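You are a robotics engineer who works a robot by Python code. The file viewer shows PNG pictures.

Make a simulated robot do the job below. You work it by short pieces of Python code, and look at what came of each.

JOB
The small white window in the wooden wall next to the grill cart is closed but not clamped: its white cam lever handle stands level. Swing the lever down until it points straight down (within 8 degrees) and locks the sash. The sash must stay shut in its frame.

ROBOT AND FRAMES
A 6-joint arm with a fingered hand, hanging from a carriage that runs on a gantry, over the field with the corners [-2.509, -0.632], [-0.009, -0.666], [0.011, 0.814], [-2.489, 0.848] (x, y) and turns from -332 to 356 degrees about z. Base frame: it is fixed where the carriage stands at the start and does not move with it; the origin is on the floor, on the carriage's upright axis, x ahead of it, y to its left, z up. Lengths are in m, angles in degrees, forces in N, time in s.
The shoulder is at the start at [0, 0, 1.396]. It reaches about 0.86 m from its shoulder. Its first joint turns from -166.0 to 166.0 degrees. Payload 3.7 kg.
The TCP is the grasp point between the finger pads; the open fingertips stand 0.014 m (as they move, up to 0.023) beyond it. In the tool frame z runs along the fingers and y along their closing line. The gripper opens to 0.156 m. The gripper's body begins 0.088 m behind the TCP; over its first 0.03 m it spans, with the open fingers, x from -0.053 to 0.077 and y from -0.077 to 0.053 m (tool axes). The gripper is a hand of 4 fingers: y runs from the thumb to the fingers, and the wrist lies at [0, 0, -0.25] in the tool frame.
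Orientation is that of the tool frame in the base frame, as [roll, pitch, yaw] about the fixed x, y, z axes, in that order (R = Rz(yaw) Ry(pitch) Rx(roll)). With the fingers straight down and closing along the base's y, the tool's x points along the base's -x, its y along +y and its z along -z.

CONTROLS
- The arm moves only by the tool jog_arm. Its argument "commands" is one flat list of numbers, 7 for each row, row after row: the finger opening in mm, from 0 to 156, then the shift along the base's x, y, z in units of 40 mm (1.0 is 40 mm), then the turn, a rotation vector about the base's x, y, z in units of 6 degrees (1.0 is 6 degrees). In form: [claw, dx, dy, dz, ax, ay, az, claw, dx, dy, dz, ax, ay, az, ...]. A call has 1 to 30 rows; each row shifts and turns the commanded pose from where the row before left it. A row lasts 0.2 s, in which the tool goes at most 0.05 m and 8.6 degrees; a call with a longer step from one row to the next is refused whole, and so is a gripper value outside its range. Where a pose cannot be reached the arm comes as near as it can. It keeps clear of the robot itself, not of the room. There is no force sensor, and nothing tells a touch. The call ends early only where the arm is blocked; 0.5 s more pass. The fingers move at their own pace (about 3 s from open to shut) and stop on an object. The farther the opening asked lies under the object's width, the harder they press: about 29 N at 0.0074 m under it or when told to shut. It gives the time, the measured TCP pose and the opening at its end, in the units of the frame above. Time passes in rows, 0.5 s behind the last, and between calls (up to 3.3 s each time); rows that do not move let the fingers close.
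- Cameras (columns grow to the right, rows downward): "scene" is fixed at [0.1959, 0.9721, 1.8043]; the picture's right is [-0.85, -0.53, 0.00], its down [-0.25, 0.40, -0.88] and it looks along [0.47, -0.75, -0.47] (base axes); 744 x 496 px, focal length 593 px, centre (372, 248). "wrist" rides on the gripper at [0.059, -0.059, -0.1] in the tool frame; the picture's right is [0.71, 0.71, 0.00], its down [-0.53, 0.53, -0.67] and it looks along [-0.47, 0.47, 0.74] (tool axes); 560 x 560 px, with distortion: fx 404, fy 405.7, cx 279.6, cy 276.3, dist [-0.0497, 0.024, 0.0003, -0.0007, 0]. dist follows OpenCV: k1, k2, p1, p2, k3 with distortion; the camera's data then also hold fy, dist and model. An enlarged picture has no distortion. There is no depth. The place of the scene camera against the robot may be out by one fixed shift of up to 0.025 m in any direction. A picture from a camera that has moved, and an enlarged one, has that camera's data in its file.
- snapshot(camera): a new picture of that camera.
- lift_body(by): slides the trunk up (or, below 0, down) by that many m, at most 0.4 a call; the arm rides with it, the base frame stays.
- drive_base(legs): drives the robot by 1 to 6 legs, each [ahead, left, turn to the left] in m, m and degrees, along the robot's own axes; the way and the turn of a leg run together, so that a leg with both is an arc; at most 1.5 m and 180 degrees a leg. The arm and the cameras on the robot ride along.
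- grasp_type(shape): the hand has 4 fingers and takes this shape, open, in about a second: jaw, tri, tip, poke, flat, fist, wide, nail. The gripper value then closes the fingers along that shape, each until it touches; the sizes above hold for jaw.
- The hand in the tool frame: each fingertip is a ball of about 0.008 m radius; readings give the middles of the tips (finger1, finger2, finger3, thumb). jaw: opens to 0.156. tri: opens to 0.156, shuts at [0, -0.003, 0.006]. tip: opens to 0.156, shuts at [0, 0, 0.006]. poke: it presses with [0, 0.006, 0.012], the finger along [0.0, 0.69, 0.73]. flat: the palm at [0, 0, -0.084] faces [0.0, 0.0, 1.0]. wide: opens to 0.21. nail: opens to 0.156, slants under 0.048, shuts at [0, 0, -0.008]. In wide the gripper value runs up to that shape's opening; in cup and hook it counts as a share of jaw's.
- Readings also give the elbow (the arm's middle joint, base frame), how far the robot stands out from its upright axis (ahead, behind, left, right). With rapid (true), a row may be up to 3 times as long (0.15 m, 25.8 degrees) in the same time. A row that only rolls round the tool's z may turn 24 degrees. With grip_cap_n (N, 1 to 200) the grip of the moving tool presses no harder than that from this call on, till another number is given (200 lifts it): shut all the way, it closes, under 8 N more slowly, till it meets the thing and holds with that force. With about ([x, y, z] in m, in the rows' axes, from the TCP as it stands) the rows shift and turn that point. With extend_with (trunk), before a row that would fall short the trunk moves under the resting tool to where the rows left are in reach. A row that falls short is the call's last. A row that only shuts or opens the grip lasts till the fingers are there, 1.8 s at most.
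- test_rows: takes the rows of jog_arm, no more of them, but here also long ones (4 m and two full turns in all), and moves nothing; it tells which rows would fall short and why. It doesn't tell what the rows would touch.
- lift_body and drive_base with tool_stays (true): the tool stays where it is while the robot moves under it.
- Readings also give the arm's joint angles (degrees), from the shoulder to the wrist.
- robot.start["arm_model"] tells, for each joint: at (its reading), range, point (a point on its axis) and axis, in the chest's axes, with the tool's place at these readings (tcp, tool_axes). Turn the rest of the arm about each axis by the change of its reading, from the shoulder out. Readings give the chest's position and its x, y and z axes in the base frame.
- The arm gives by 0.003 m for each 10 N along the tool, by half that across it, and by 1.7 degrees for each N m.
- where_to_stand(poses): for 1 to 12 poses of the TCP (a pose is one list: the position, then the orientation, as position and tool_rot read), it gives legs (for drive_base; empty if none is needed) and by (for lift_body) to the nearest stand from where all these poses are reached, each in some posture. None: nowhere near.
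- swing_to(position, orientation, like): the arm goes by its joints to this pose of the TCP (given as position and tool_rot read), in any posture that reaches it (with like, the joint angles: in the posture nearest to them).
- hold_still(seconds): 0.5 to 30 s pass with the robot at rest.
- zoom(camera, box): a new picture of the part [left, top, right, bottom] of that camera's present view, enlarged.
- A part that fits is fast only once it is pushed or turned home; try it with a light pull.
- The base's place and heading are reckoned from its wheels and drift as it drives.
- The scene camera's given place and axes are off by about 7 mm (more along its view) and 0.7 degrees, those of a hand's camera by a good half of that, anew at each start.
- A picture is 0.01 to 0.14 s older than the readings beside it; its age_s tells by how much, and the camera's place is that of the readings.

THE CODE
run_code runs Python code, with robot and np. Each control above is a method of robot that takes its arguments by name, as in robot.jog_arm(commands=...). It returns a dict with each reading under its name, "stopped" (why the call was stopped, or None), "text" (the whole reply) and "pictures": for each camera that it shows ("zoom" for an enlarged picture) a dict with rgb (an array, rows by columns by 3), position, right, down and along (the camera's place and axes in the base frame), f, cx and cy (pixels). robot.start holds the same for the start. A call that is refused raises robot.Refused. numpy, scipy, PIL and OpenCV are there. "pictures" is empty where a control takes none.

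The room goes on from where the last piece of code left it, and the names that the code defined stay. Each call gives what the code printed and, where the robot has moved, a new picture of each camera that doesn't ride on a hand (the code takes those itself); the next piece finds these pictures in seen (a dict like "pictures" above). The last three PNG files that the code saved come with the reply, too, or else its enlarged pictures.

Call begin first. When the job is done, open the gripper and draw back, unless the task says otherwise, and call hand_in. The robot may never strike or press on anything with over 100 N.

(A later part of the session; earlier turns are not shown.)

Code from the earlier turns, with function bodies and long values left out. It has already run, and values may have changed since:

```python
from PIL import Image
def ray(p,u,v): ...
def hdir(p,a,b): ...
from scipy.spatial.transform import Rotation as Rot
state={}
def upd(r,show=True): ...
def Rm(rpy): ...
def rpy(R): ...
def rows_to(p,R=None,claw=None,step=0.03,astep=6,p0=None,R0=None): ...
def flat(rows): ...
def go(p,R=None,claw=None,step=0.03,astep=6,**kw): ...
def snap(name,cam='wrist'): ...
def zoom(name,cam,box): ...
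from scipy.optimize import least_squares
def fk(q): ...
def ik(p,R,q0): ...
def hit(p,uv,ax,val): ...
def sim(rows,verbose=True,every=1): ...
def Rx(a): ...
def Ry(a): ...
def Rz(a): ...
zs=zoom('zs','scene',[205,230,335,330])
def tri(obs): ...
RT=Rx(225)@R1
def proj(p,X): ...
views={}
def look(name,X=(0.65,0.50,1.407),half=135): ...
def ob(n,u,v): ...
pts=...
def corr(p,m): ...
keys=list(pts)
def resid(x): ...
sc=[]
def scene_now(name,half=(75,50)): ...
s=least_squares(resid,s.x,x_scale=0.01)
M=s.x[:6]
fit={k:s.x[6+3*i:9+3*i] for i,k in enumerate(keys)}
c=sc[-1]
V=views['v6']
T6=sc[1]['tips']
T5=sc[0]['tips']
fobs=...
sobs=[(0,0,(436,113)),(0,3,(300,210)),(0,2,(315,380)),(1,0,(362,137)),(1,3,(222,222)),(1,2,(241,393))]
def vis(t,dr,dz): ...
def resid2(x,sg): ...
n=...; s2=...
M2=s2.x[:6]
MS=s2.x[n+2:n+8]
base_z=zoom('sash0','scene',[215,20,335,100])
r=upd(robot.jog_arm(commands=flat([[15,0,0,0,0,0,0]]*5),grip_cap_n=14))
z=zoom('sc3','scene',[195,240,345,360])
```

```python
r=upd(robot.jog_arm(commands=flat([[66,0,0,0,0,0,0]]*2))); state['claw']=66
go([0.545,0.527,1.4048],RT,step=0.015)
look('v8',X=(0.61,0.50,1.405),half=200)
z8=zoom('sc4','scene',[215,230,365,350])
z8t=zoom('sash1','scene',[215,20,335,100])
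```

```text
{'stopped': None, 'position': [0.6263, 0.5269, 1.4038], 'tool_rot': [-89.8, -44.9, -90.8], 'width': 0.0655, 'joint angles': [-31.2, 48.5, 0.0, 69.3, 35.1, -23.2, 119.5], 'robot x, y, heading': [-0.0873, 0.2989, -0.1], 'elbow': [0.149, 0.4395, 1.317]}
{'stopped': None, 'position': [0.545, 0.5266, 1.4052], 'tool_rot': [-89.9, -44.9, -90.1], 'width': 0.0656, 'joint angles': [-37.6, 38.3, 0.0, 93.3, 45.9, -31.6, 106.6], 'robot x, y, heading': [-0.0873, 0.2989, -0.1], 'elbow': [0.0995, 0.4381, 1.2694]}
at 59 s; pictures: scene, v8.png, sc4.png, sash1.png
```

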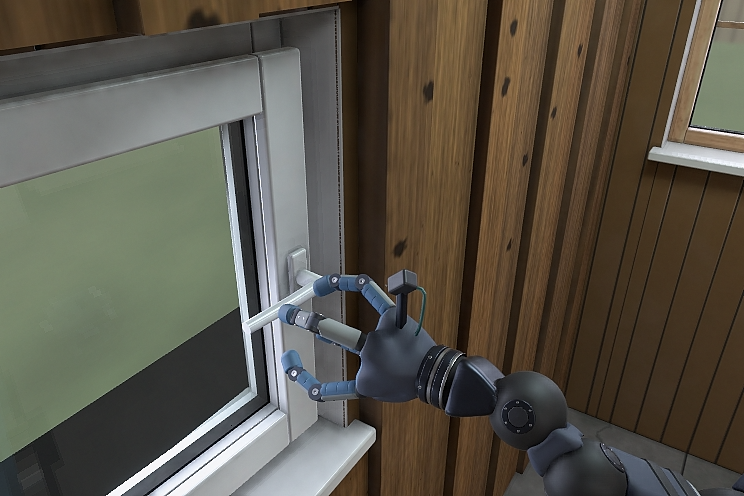

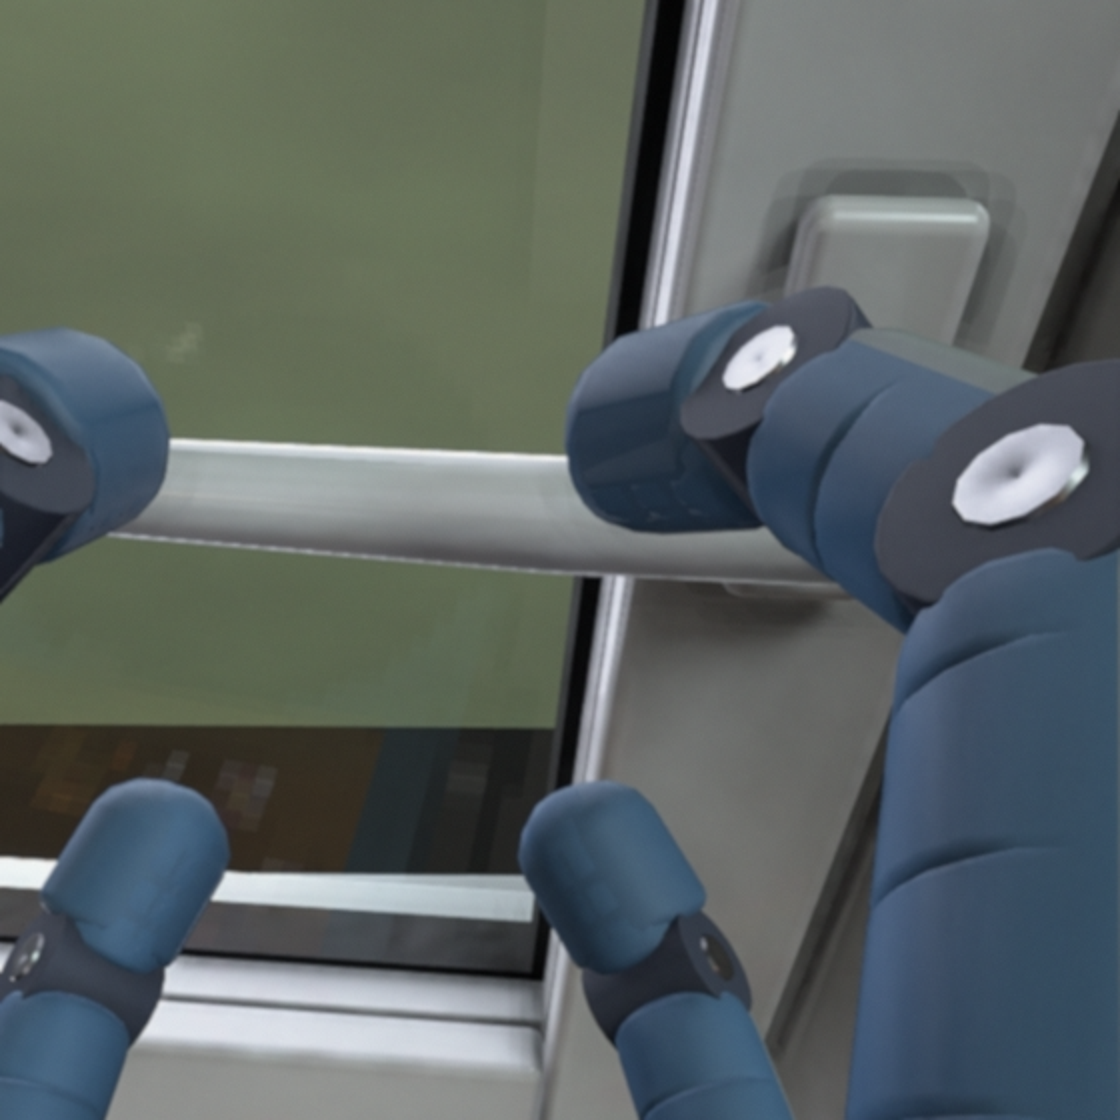

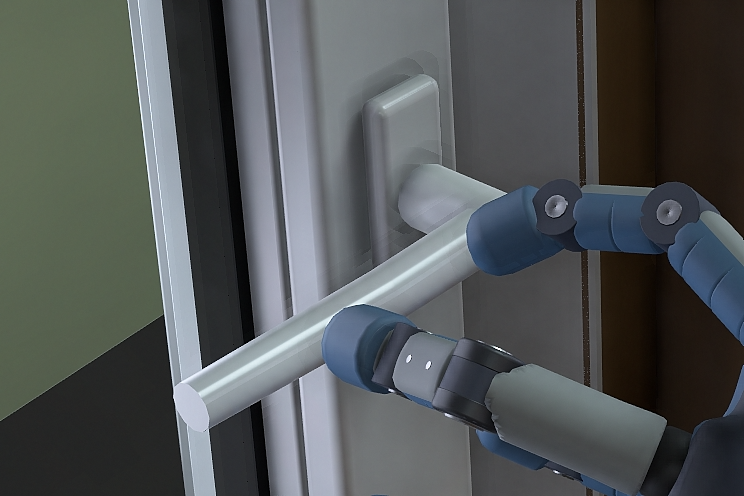

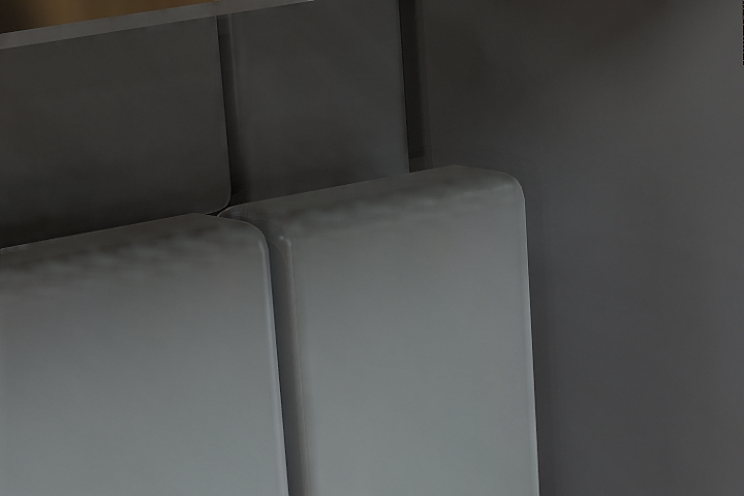

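```python
SC=lambda p: corr(p,MS)
def xz(p,uv,z): return hit(SC(p),uv,2,z)
a=xz(zs,(432,52),1.439); b=xz(z8,(430,78),1.439); print('rose corner',a.round(4),b.round(4),(b-a).round(4))
a=xz(zs,(175,439),1.405); b=xz(z8,(191,407),1.405); print('tip',a.round(4),b.round(4),(b-a).round(4))
RL=Rz(-0.5)@Rx(-90)@RT   # camera on the left
r=upd(robot.jog_arm(commands=flat([[0,0,0,0,0,0,0]]*3),grip_cap_n=25)); state['claw']=0
print(state['fingertips'])
go([0.545,0.447,1.4047],RL,step=0.015,astep=8)
look('v9',X=(0.59,0.46,1.405),half=150)
z9=zoom('sc5','scene',[255,230,405,350])
```

```text
rose corner [0.6688 0.4286 1.439 ] [0.6295 0.4308 1.439 ] [-0.0393  0.0023  0.    ]
tip [0.6346 0.5653 1.405 ] [0.6054 0.5696 1.405 ] [-0.0292  0.0043  0.    ]
{'stopped': None, 'position': [0.5451, 0.5267, 1.4053], 'tool_rot': [-89.9, -44.9, -90.1], 'width': 0.0, 'joint angles': [-37.6, 38.3, 0.0, 93.2, 45.9, -31.5, 106.6], 'robot x, y, heading': [-0.0873, 0.2989, -0.1], 'elbow': [0.1007, 0.4421, 1.2689]}
[[0.0084, 0.0006, 0.0074], [0.0008, 0.0077, 0.006], [-0.0084, 0.0004, 0.0073], [0.0006, -0.0064, 0.0074]]
{'stopped': None, 'position': [0.5449, 0.4481, 1.4058], 'tool_rot': [90.2, -44.7, 89.4], 'width': 0.0, 'joint angles': [-28.1, 32.7, 0.0, 103.9, 38.7, -39.7, 17.7], 'robot x, y, heading': [-0.0873, 0.2989, -0.1], 'elbow': [0.0998, 0.3984, 1.2472]}
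at 66 s; pictures: scene, v9.png, sc5.png
```

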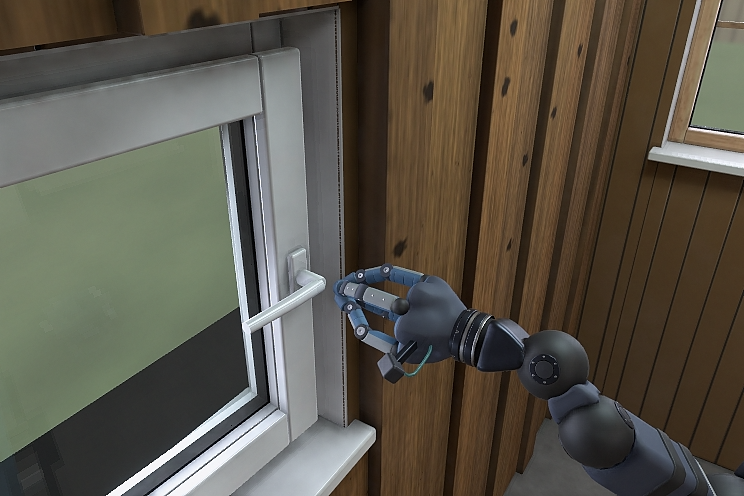

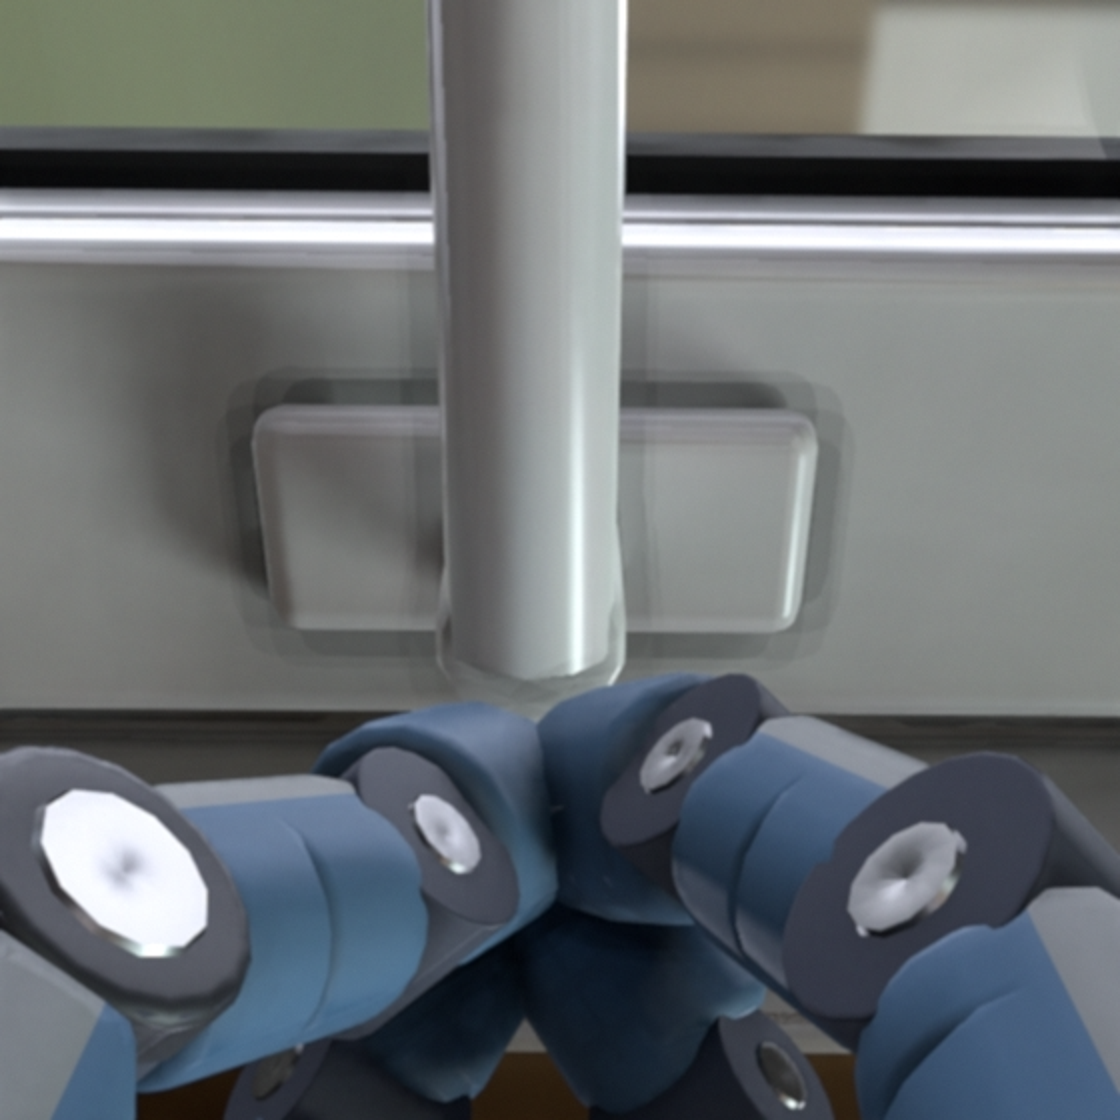

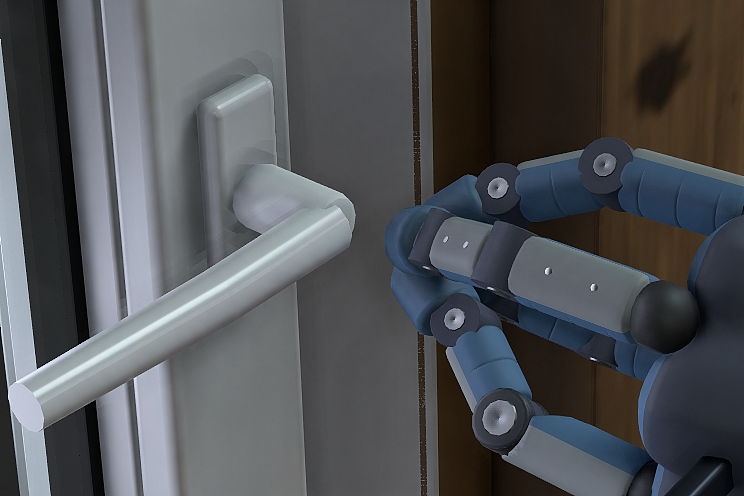

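```python
import cv2
def gray(p): return cv2.GaussianBlur(p['rgb'].astype(np.float32).mean(2),(0,0),1.2)
def edge(p):
    g=gray(p)[330:350].mean(0); d=np.diff(g)
    i=300+np.argmin(d[300:600]); y0,y1,y2=d[i-1:i+2]
    return i+0.5*(y0-y2)/(y0-2*y1+y2)
e0=edge(base_z); e1=edge(z8t); print(e0,e1)
def ajar(name='sashn'):
    p=robot.zoom(camera='scene',box=[215,20,335,100])['pictures']['zoom']
    Image.fromarray(np.hstack([base_z['rgb'],p['rgb']])).save(name+'.png')
    return round((edge(p)-e0)/(e1-e0)*38,1)
for x,y in [(0.565,0.449),(0.58,0.448),(0.592,0.447),(0.600,0.446)]:
    go([x,y,1.4047],RL,step=0.003); print('   ajar mm',ajar())
zoom('sc6','scene',[225,225,375,345]);
```

```text
371.2007605135441 530.860405549407
{'stopped': None, 'position': [0.5654, 0.4494, 1.4042], 'tool_rot': [90.2, -44.8, 89.3], 'width': 0.0, 'joint angles': [-26.5, 34.8, 0.0, 98.6, 35.4, -37.9, 21.4], 'robot x, y, heading': [-0.0873, 0.2989, -0.1], 'elbow': [0.1105, 0.395, 1.2576]}
   ajar mm 37.3
{'stopped': None, 'position': [0.5805, 0.4464, 1.4048], 'tool_rot': [89.6, -45.1, 89.7], 'width': 0.0, 'joint angles': [-24.9, 36.2, 0.0, 95.1, 32.4, -36.3, 24.4], 'robot x, y, heading': [-0.0873, 0.2989, -0.1], 'elbow': [0.1188, 0.3936, 1.2618]}
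   ajar mm 22.5
{'stopped': None, 'position': [0.5922, 0.4482, 1.4054], 'tool_rot': [90.2, -45.1, 89.5], 'width': 0.0, 'joint angles': [-24.3, 37.8, 0.0, 92.2, 31.3, -35.6, 25.5], 'robot x, y, heading': [-0.0873, 0.2989, -0.1], 'elbow': [0.1278, 0.3943, 1.2697]}
   ajar mm 11.6
{'stopped': None, 'position': [0.6005, 0.4445, 1.4037], 'tool_rot': [90.2, -44.9, 89.3], 'width': 0.0, 'joint angles': [-23.4, 38.5, 0.0, 90.0, 29.8, -34.8, 26.9], 'robot x, y, heading': [-0.0873, 0.2989, -0.1], 'elbow': [0.1337, 0.3909, 1.2726]}
   ajar mm 2.6
at 71 s; pictures: scene, sashn.png, sc6.png
```

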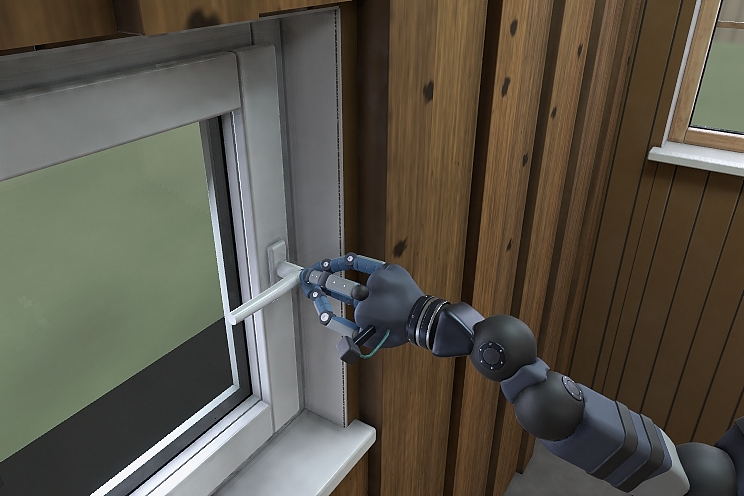

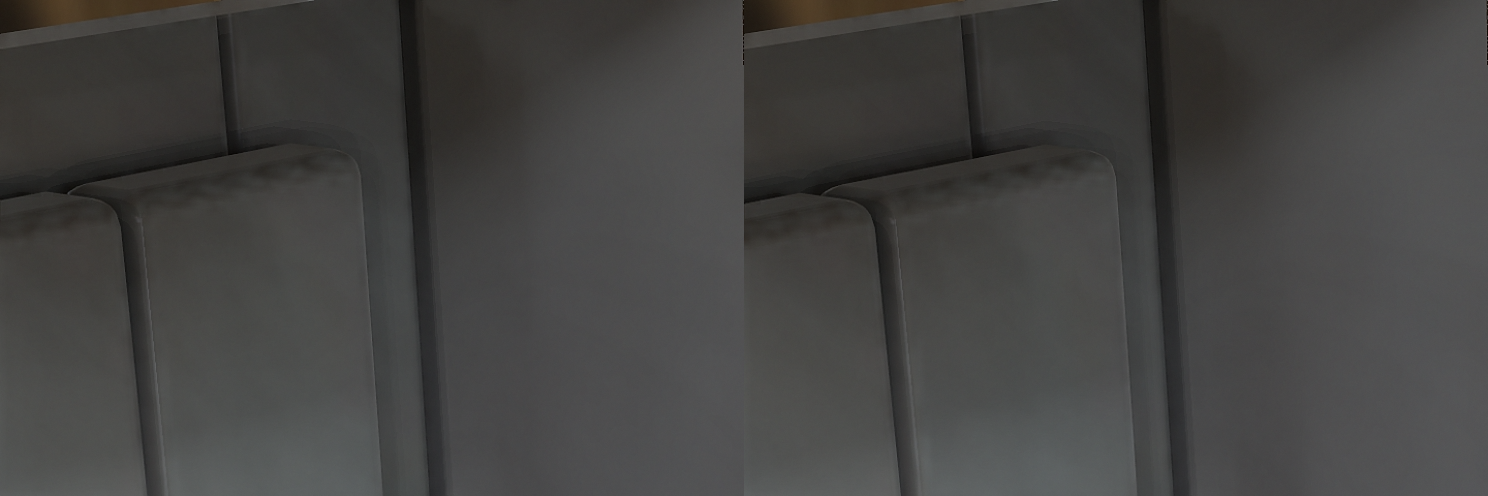

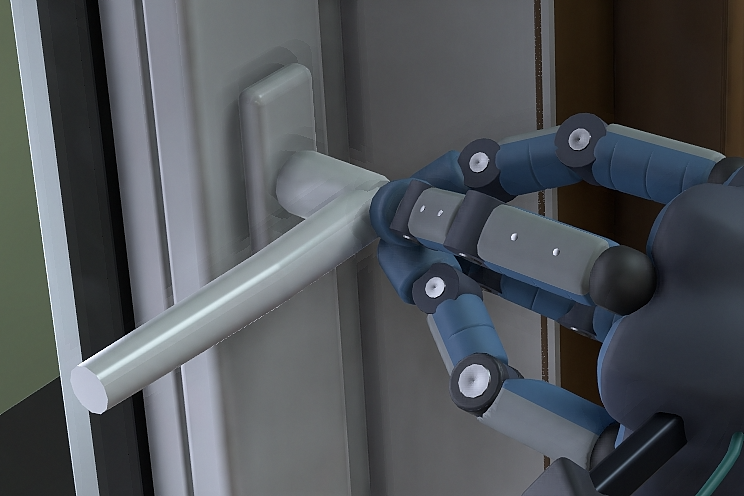

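```python
def nudge(d,n=2,claw=0):
    d=np.array(d)/n/0.04
    return upd(robot.jog_arm(commands=flat([[claw,*d,0,0,0]]*n)))
for dx in (0.003,0.0025):
    nudge([dx,0,0]); print('   ajar mm',ajar(),state['fingertips'])
nudge([-0.02,0,0],5); print('   ajar mm',ajar())
zoom('sc6','scene',[205,230,335,330]);
```

```text
{'stopped': None, 'position': [0.6023, 0.4447, 1.4044], 'tool_rot': [90.1, -45.0, 89.4], 'width': 0.0, 'joint angles': [-23.2, 39.0, 0.0, 89.3, 29.5, -34.6, 27.2], 'robot x, y, heading': [-0.0873, 0.2988, -0.1], 'elbow': [0.1292, 0.3913, 1.2736]}
   ajar mm -0.0 [[0.0063, 0.0018, 0.0066], [-0.0021, 0.0068, 0.006], [-0.0086, 0.0016, 0.007], [0.0003, -0.0055, 0.0065]]
{'stopped': None, 'position': [0.6025, 0.445, 1.4042], 'tool_rot': [90.0, -45.0, 89.5], 'width': 0.0, 'joint angles': [-23.2, 38.9, 0.0, 89.2, 29.3, -34.4, 27.4], 'robot x, y, heading': [-0.0874, 0.2989, -0.1], 'elbow': [0.1292, 0.3913, 1.2736]}
   ajar mm 0.0 [[0.0063, 0.0018, 0.0066], [-0.0004, 0.0082, 0.0064], [-0.0086, 0.0016, 0.007], [0.0002, -0.0034, 0.0059]]
{'stopped': None, 'position': [0.5854, 0.4449, 1.4041], 'tool_rot': [90.3, -44.9, 89.2], 'width': 0.0, 'joint angles': [-24.4, 36.6, 0.0, 94.1, 31.7, -36.4, 24.8], 'robot x, y, heading': [-0.0873, 0.2989, -0.1], 'elbow': [0.1223, 0.3932, 1.2641]}
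   ajar mm 0.0
at 73 s; pictures: scene, sashn.png, sc6.png
```

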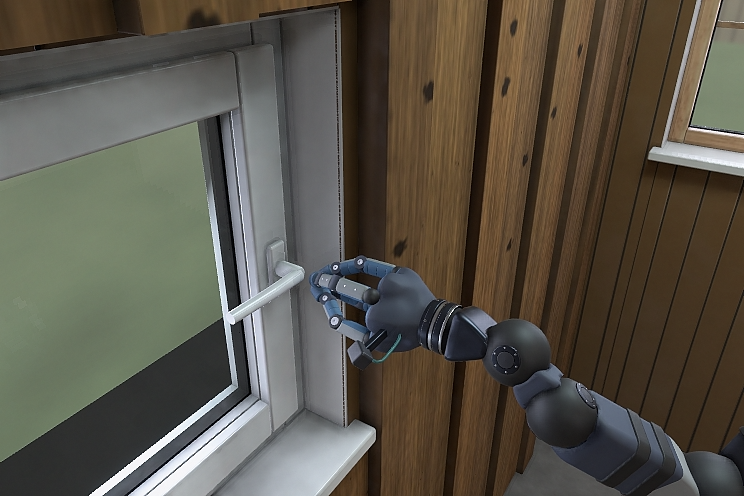

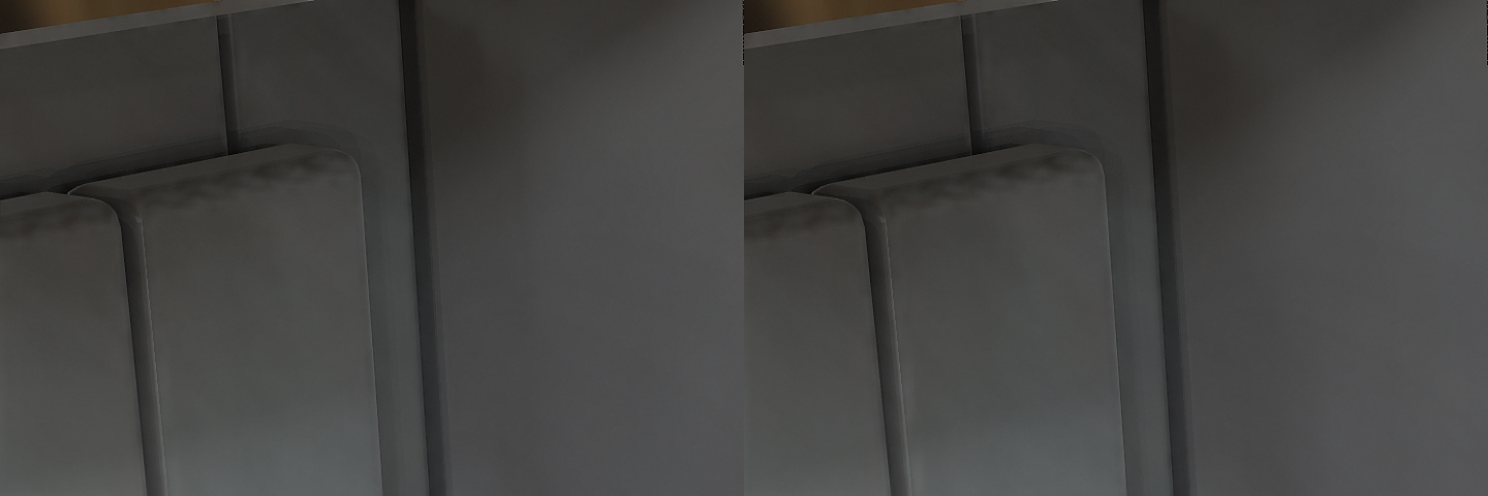

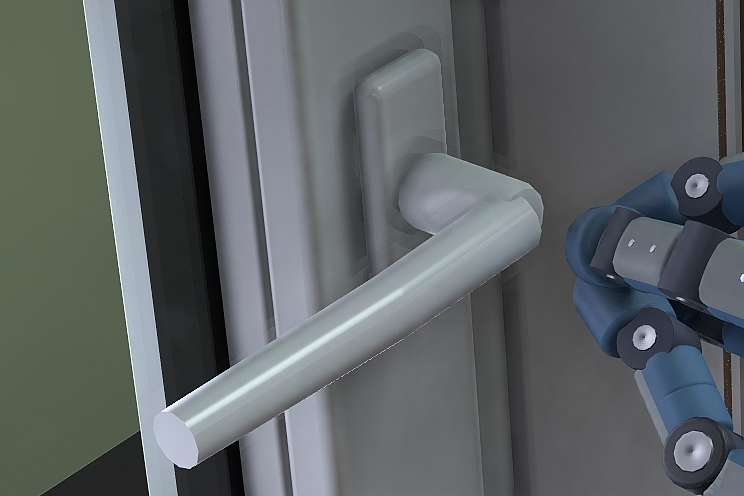

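```python
PV=np.array([0.638,0.4427,1.4047]); NA=Rz(-0.5)@np.array([1,0,0.])
def pose(th,h,r=0.093):
    Q=Rot.from_rotvec(-np.radians(th)*NA).as_matrix()
    return PV+Q@Rz(-0.5)@np.array([0,r,h]), Q@RL
p,R=pose(0,0.058)
go([0.585,p[1],p[2]],RL,step=0.02)
go(p,R,step=0.008)
print(ajar(),state['fingertips'])
rows=[]; pp,RR=p,R
for th in range(0,91,6):
    p2,R2=pose(th,0.036); rows+=rows_to(p2,R2,0,step=0.04,astep=8,p0=pp,R0=RR); pp,RR=p2,R2
sim(rows,every=4); print(robot.test_rows(commands=flat(rows))['text'])
w=snap('w10')
zoom('sc7','scene',[195,215,360,350]);
```

```text
{'stopped': None, 'position': [0.5854, 0.537, 1.4617], 'tool_rot': [89.6, -45.1, 89.6], 'width': 0.0, 'joint angles': [-35.8, 49.4, 0.0, 83.2, 45.0, -32.7, 16.6], 'robot x, y, heading': [-0.0873, 0.2988, -0.1], 'elbow': [0.1396, 0.4599, 1.3206]}
{'stopped': None, 'position': [0.6384, 0.5345, 1.4639], 'tool_rot': [90.0, -44.9, 89.4], 'width': 0.0, 'joint angles': [-31.4, 56.2, 0.0, 67.1, 37.0, -27.7, 25.7], 'robot x, y, heading': [-0.0873, 0.2989, -0.1], 'elbow': [0.1699, 0.4528, 1.3553]}
-0.0 [[0.0063, 0.0018, 0.0066], [-0.0007, 0.0073, 0.0064], [-0.0086, 0.0016, 0.007], [0.0002, -0.0034, 0.0059]]
1 [0.638 0.534 1.442] [-31.  54.   0.  66.  36. -25.  28.] 0.0
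5 [0.638 0.541 1.401] [-32.  52.   0.  61.  35. -19.   8.] 0.0
9 [0.638 0.53  1.361] [-31.  48.   0.  59.  32. -15. -12.] 0.0
13 [0.638 0.504 1.329] [-28.  44.   0.  60.  29. -13. -34.] 0.0
16 [0.638 0.478 1.313] [-25.  41.   0.  63.  26. -13. -51.] 0.0
every row is in reach
fingertips at the last pose, as now bent (base frame): [[0.645, 0.484, 1.309], [0.644, 0.482, 1.318], [0.644, 0.473, 1.319], [0.643, 0.475, 1.31]]
at 77 s; pictures: scene, sashn.png, w10.png, sc7.png
```

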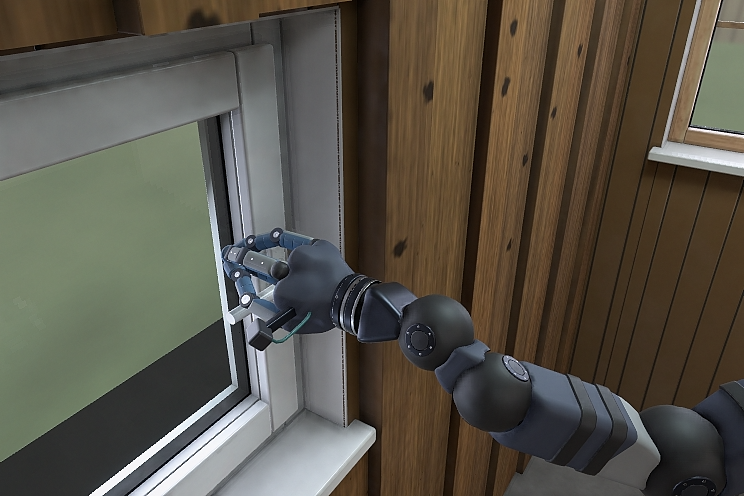

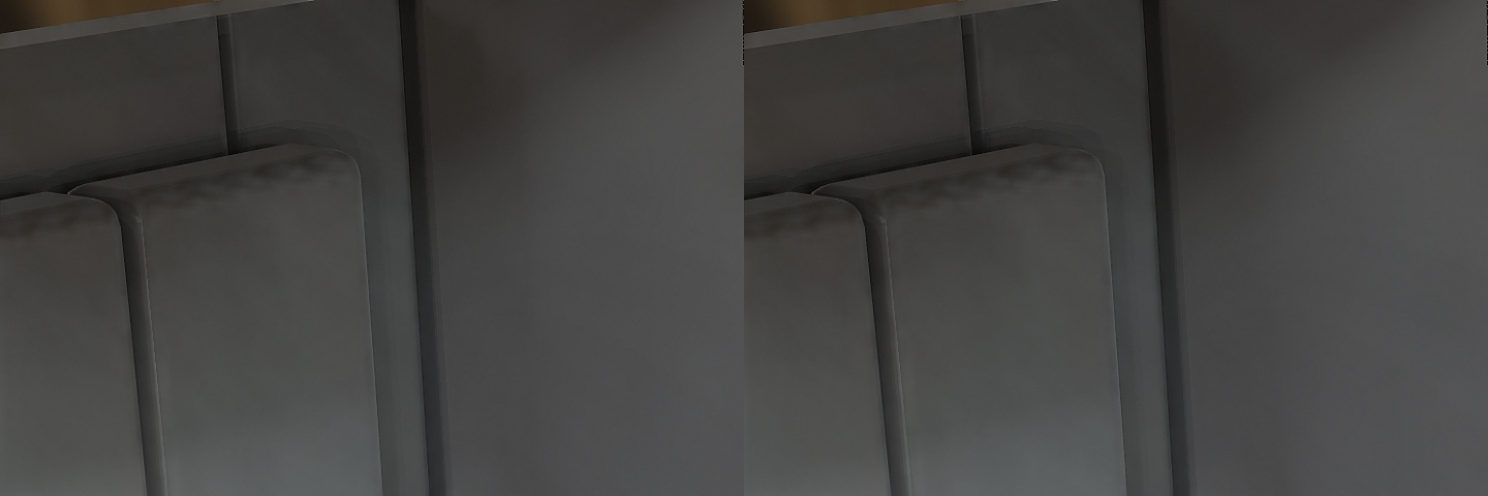

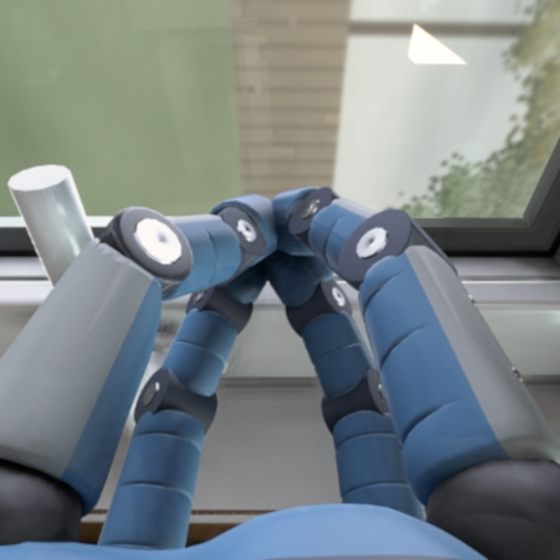

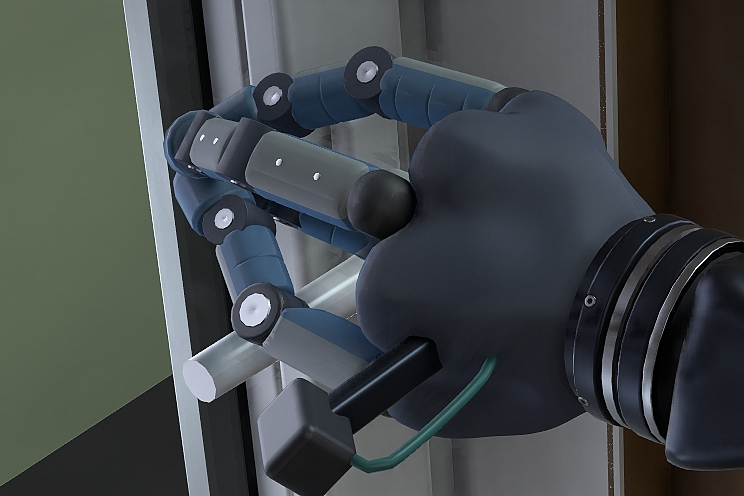

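```python
cur=[0,0.058,0.093]
def arc(th,h,r=0.088,dth=2.0,dl=0.003):
    global cur
    a=np.array(cur,float); b=np.array([th,h,r],float)
    n=int(np.ceil(max(abs(b[0]-a[0])/dth,np.abs(b[1:]-a[1:]).max()/dl,1))); rows=[]
    pp,RR=pose(*a)
    for i in range(1,n+1):
        p2,R2=pose(*(a+(b-a)*i/n)); rows+=rows_to(p2,R2,0,step=0.04,astep=8,p0=pp,R0=RR); pp,RR=p2,R2
    res=upd(robot.jog_arm(commands=flat(rows))); cur=list(b)
    print('   off nominal mm',((np.array(state['position'])-pp)*1000).round(1),'deg',np.degrees(Rot.from_matrix(Rm(state['tool_rot'])@RR.T).as_rotvec()).round(1),'ajar',ajar(),state['fingertips'])
    return res
arc(0,0.036); w11=snap('w11')
arc(15,0.036); w12=snap('w12')
zoom('sc8','scene',[195,235,360,370]);
```

```text
{'stopped': None, 'position': [0.6376, 0.5303, 1.4411], 'tool_rot': [90.1, -44.9, 89.4], 'width': 0.0, 'joint angles': [-30.9, 53.8, 0.0, 66.8, 35.6, -25.8, 27.7], 'robot x, y, heading': [-0.0873, 0.2989, -0.1], 'elbow': [0.1644, 0.4498, 1.3457]}
   off nominal mm [-1.2 -0.4  0.4] deg [-0.1  0.1 -0. ] ajar -0.0 [[0.0063, 0.0018, 0.0066], [-0.0007, 0.0073, 0.0064], [-0.0086, 0.0016, 0.007], [0.0002, -0.0034, 0.0059]]
{'stopped': None, 'position': [0.6382, 0.5368, 1.4276], 'tool_rot': [89.5, -30.2, 90.1], 'width': 0.0, 'joint angles': [-31.3, 52.5, 0.0, 65.6, 34.9, -23.3, 14.5], 'robot x, y, heading': [-0.0873, 0.2989, -0.1], 'elbow': [0.1616, 0.4488, 1.3345]}
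   off nominal mm [-0.6 -0.2 10.9] deg [ 0.2 -0.4  0.3] ajar 0.0 [[0.0063, 0.0018, 0.0066], [-0.0002, 0.0076, 0.0063], [-0.0073, 0.0016, 0.007], [0.0002, -0.0034, 0.0059]]
at 81 s; pictures: scene, sashn.png, w12.png, sc8.png
```

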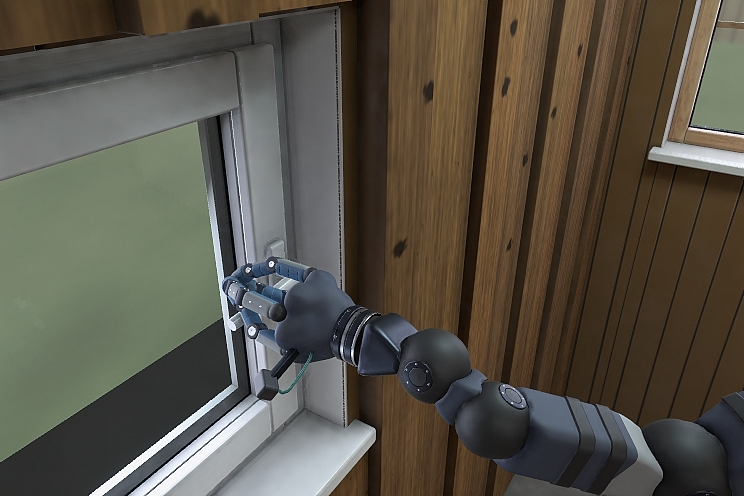

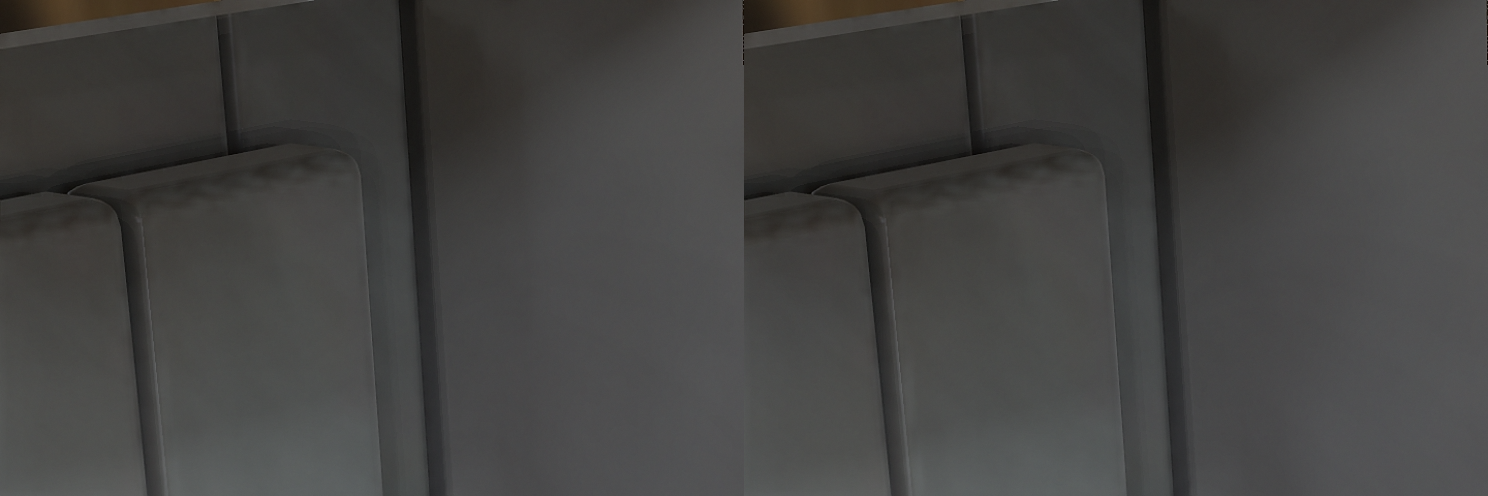

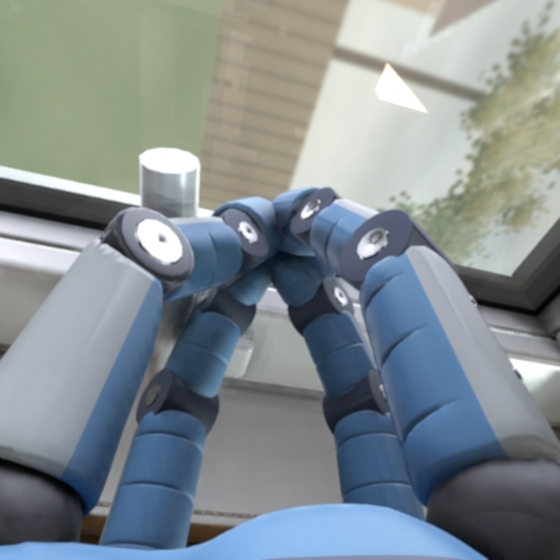

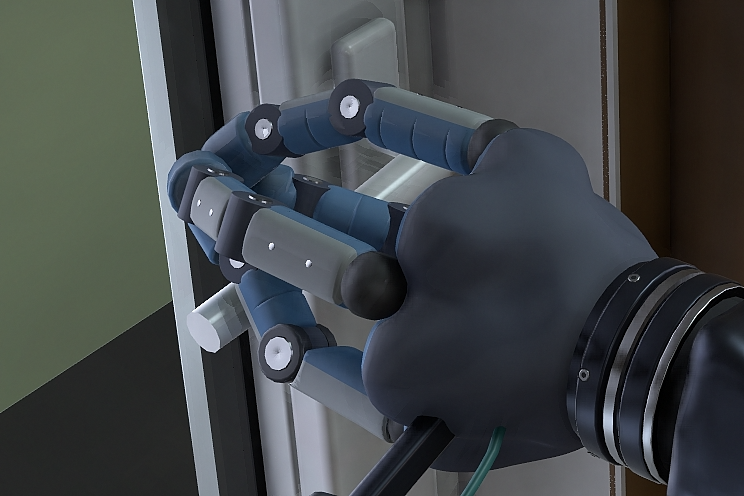

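```python
def ang(p,uv,m,x=0.633):
    X=hit(corr(p,m),uv,0,x); d=X-PV
    return X.round(4), round(float(np.degrees(np.arctan2(-d[2],d[1]))),1), round(float(np.hypot(d[1],d[2])),4)
print('w10',ang(w,(39,178),M2,0.633)); print('w12',ang(w12,(170,160),M2,0.633))
r=upd(robot.hold_still(seconds=1.0)); print(r['text'])
w13=snap('w13')
z=zoom('sc8','scene',[195,235,360,370]); print(ang(z,(204,332),MS,0.6346))
Image.fromarray(w11['rgb']).save('w11.png')
```

```text
w10 (array([0.633 , 0.5636, 1.4028]), 0.9, 0.121)
w12 (array([0.633 , 0.5661, 1.3943]), 4.8, 0.1238)
{'stopped': None, 'position': [0.6382, 0.5368, 1.4275], 'tool_rot': [89.6, -30.1, 90.0], 'width': 0.0, 'joint angles': [-31.3, 52.6, 0.0, 65.6, 34.9, -23.4, 14.4], 'robot x, y, heading': [-0.0873, 0.2989, -0.1], 'elbow': [0.1619, 0.4476, 1.3362]}
time_s: 81.6
position: [0.6382, 0.5368, 1.4275]
tool_rot: [89.6, -30.1, 90.0]
width: 0.0
shape: jaw
fingertips: [[0.0063, 0.0018, 0.0066], [-0.0002, 0.0076, 0.0063], [-0.0073, 0.0016, 0.007], [0.0002, -0.0034, 0.0059]]
joint angles: [-31.3, 52.6, 0.0, 65.6, 34.9, -23.4, 14.4]
elbow: [0.1619, 0.4476, 1.3362]
trunk travel left (down, up): [-0.662, 0.017]
robot x, y, heading: [-0.0873, 0.2989, -0.1]
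stands out: [0.744, 0.094, 0.349, 0.094]
chest position: [-0.0874, 0.2966, 1.5157]
chest axes: [[1.0, 0.0022, 0.0009], [-0.0022, 1.0, 0.0005], [-0.0009, -0.0005, 1.0]]
(array([0.6346, 0.5643, 1.3946]), 4.7, 0.1221)
at 82 s; pictures: scene, w13.png, sc8.png, w11.png
```

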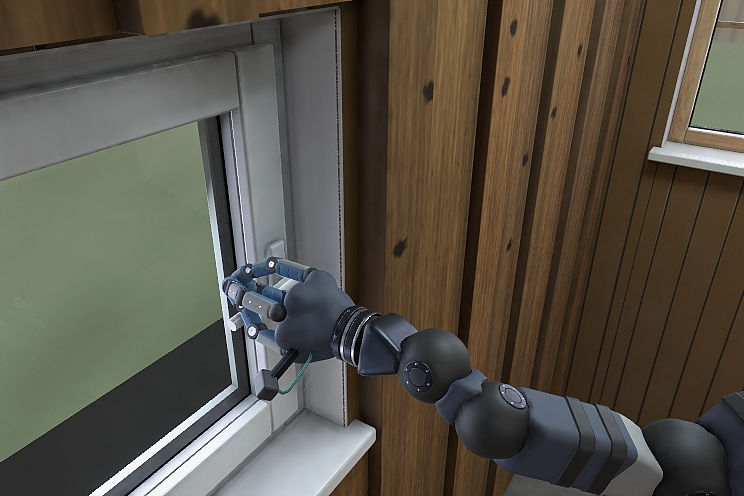

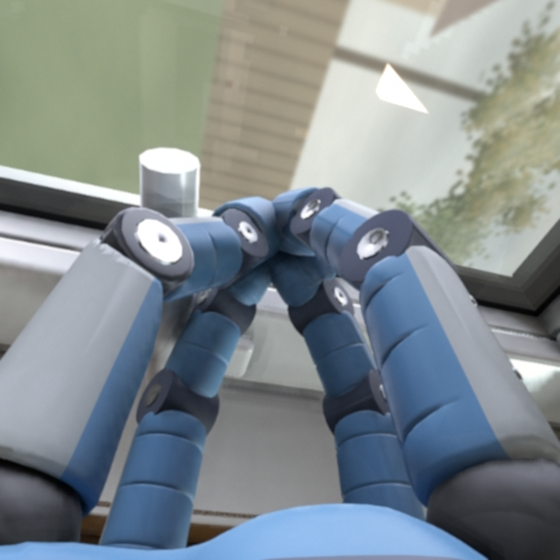

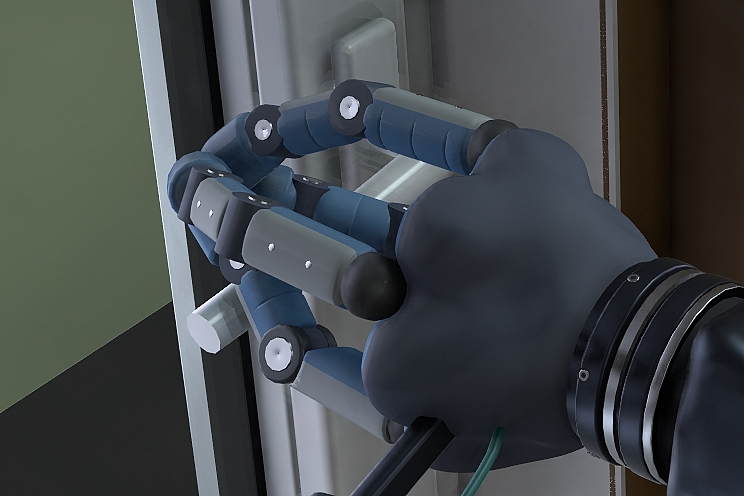

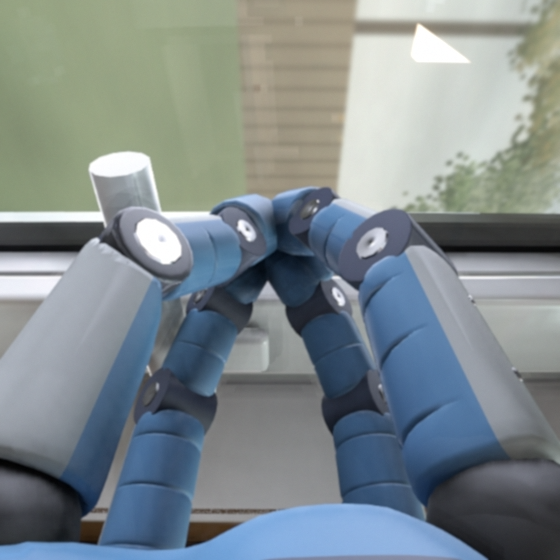

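```python
def give():
    p,R=pose(*cur); return float(np.linalg.norm(np.array(state['position'])-p))*1000
for th in (16,17,18,19.5,21):
    arc(th,0.036,dth=0.5)
    print('   give',round(give(),1),state['chest axes'][2])
    if give()>13: break
w14=snap('w14')
z=zoom('sc9','scene',[195,235,360,370])
```

```text
{'stopped': None, 'position': [0.6375, 0.5364, 1.4253], 'tool_rot': [89.1, -29.3, 90.1], 'width': 0.0, 'joint angles': [-31.3, 52.3, 0.0, 65.4, 34.7, -22.7, 14.0], 'robot x, y, heading': [-0.0873, 0.2988, -0.1], 'elbow': [0.1608, 0.4453, 1.3378]}
   off nominal mm [-1.3 -0.8 10.3] deg [ 0.3 -0.8  0.2] ajar 0.0 [[0.0063, 0.0018, 0.0066], [-0.0002, 0.0076, 0.0063], [-0.0073, 0.0016, 0.007], [0.0002, -0.0034, 0.0059]]
   give 10.4 [-0.0009, -0.0004, 1.0]
{'stopped': None, 'position': [0.6362, 0.5378, 1.4237], 'tool_rot': [89.2, -28.4, 90.0], 'width': 0.0, 'joint angles': [-31.5, 52.3, 0.0, 65.0, 35.0, -22.3, 13.0], 'robot x, y, heading': [-0.0873, 0.2989, -0.1], 'elbow': [0.1607, 0.4477, 1.3345]}
   off nominal mm [-2.6  0.4 10.3] deg [ 0.4 -0.7  0.1] ajar -0.0 [[0.0063, 0.0018, 0.0066], [-0.0002, 0.0076, 0.0063], [-0.0073, 0.0016, 0.007], [-0.0002, -0.0035, 0.006]]
   give 10.6 [-0.0008, -0.0004, 1.0]
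{'stopped': None, 'position': [0.6378, 0.5379, 1.4231], 'tool_rot': [89.2, -27.0, 89.9], 'width': 0.0, 'joint angles': [-31.5, 52.3, 0.0, 64.9, 35.0, -22.3, 11.9], 'robot x, y, heading': [-0.0873, 0.2989, -0.1], 'elbow': [0.1607, 0.4477, 1.3345]}
   off nominal mm [-1.   0.4 11.4] deg [-0.  -0.7  0. ] ajar 0.0 [[0.0063, 0.0018, 0.0066], [-0.0002, 0.0076, 0.0063], [-0.0073, 0.0016, 0.007], [-0.0002, -0.0035, 0.006]]
   give 11.4 [-0.0008, -0.0004, 1.0]
{'stopped': None, 'position': [0.6364, 0.5383, 1.4217], 'tool_rot': [89.6, -25.8, 90.0], 'width': 0.0, 'joint angles': [-31.5, 52.2, 0.0, 64.8, 34.8, -22.2, 10.8], 'robot x, y, heading': [-0.0873, 0.2989, -0.1], 'elbow': [0.1577, 0.4493, 1.336]}
   off nominal mm [-2.4  0.6 12.4] deg [ 0.3 -0.4  0.3] ajar 0.0 [[0.0063, 0.0018, 0.0066], [-0.0002, 0.0076, 0.0063], [-0.0073, 0.0016, 0.007], [-0.0002, -0.0035, 0.006]]
   give 12.7 [-0.0008, -0.0005, 1.0]
{'stopped': None, 'position': [0.6362, 0.5396, 1.4191], 'tool_rot': [89.4, -24.4, 89.8], 'width': 0.0, 'joint angles': [-31.5, 52.0, 0.0, 64.5, 34.9, -21.8, 9.6], 'robot x, y, heading': [-0.0873, 0.2989, -0.1], 'elbow': [0.1564, 0.4499, 1.3341]}
   off nominal mm [-2.6  1.8 12.3] deg [ 0.4 -0.5  0.1] ajar 0.0 [[0.0063, 0.0018, 0.0066], [-0.0002, 0.0076, 0.0063], [-0.0073, 0.0016, 0.007], [-0.0002, -0.0035, 0.006]]
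   give 12.7 [-0.0009, -0.0007, 1.0]
at 85 s; pictures: scene, sashn.png, w14.png, sc9.png
```

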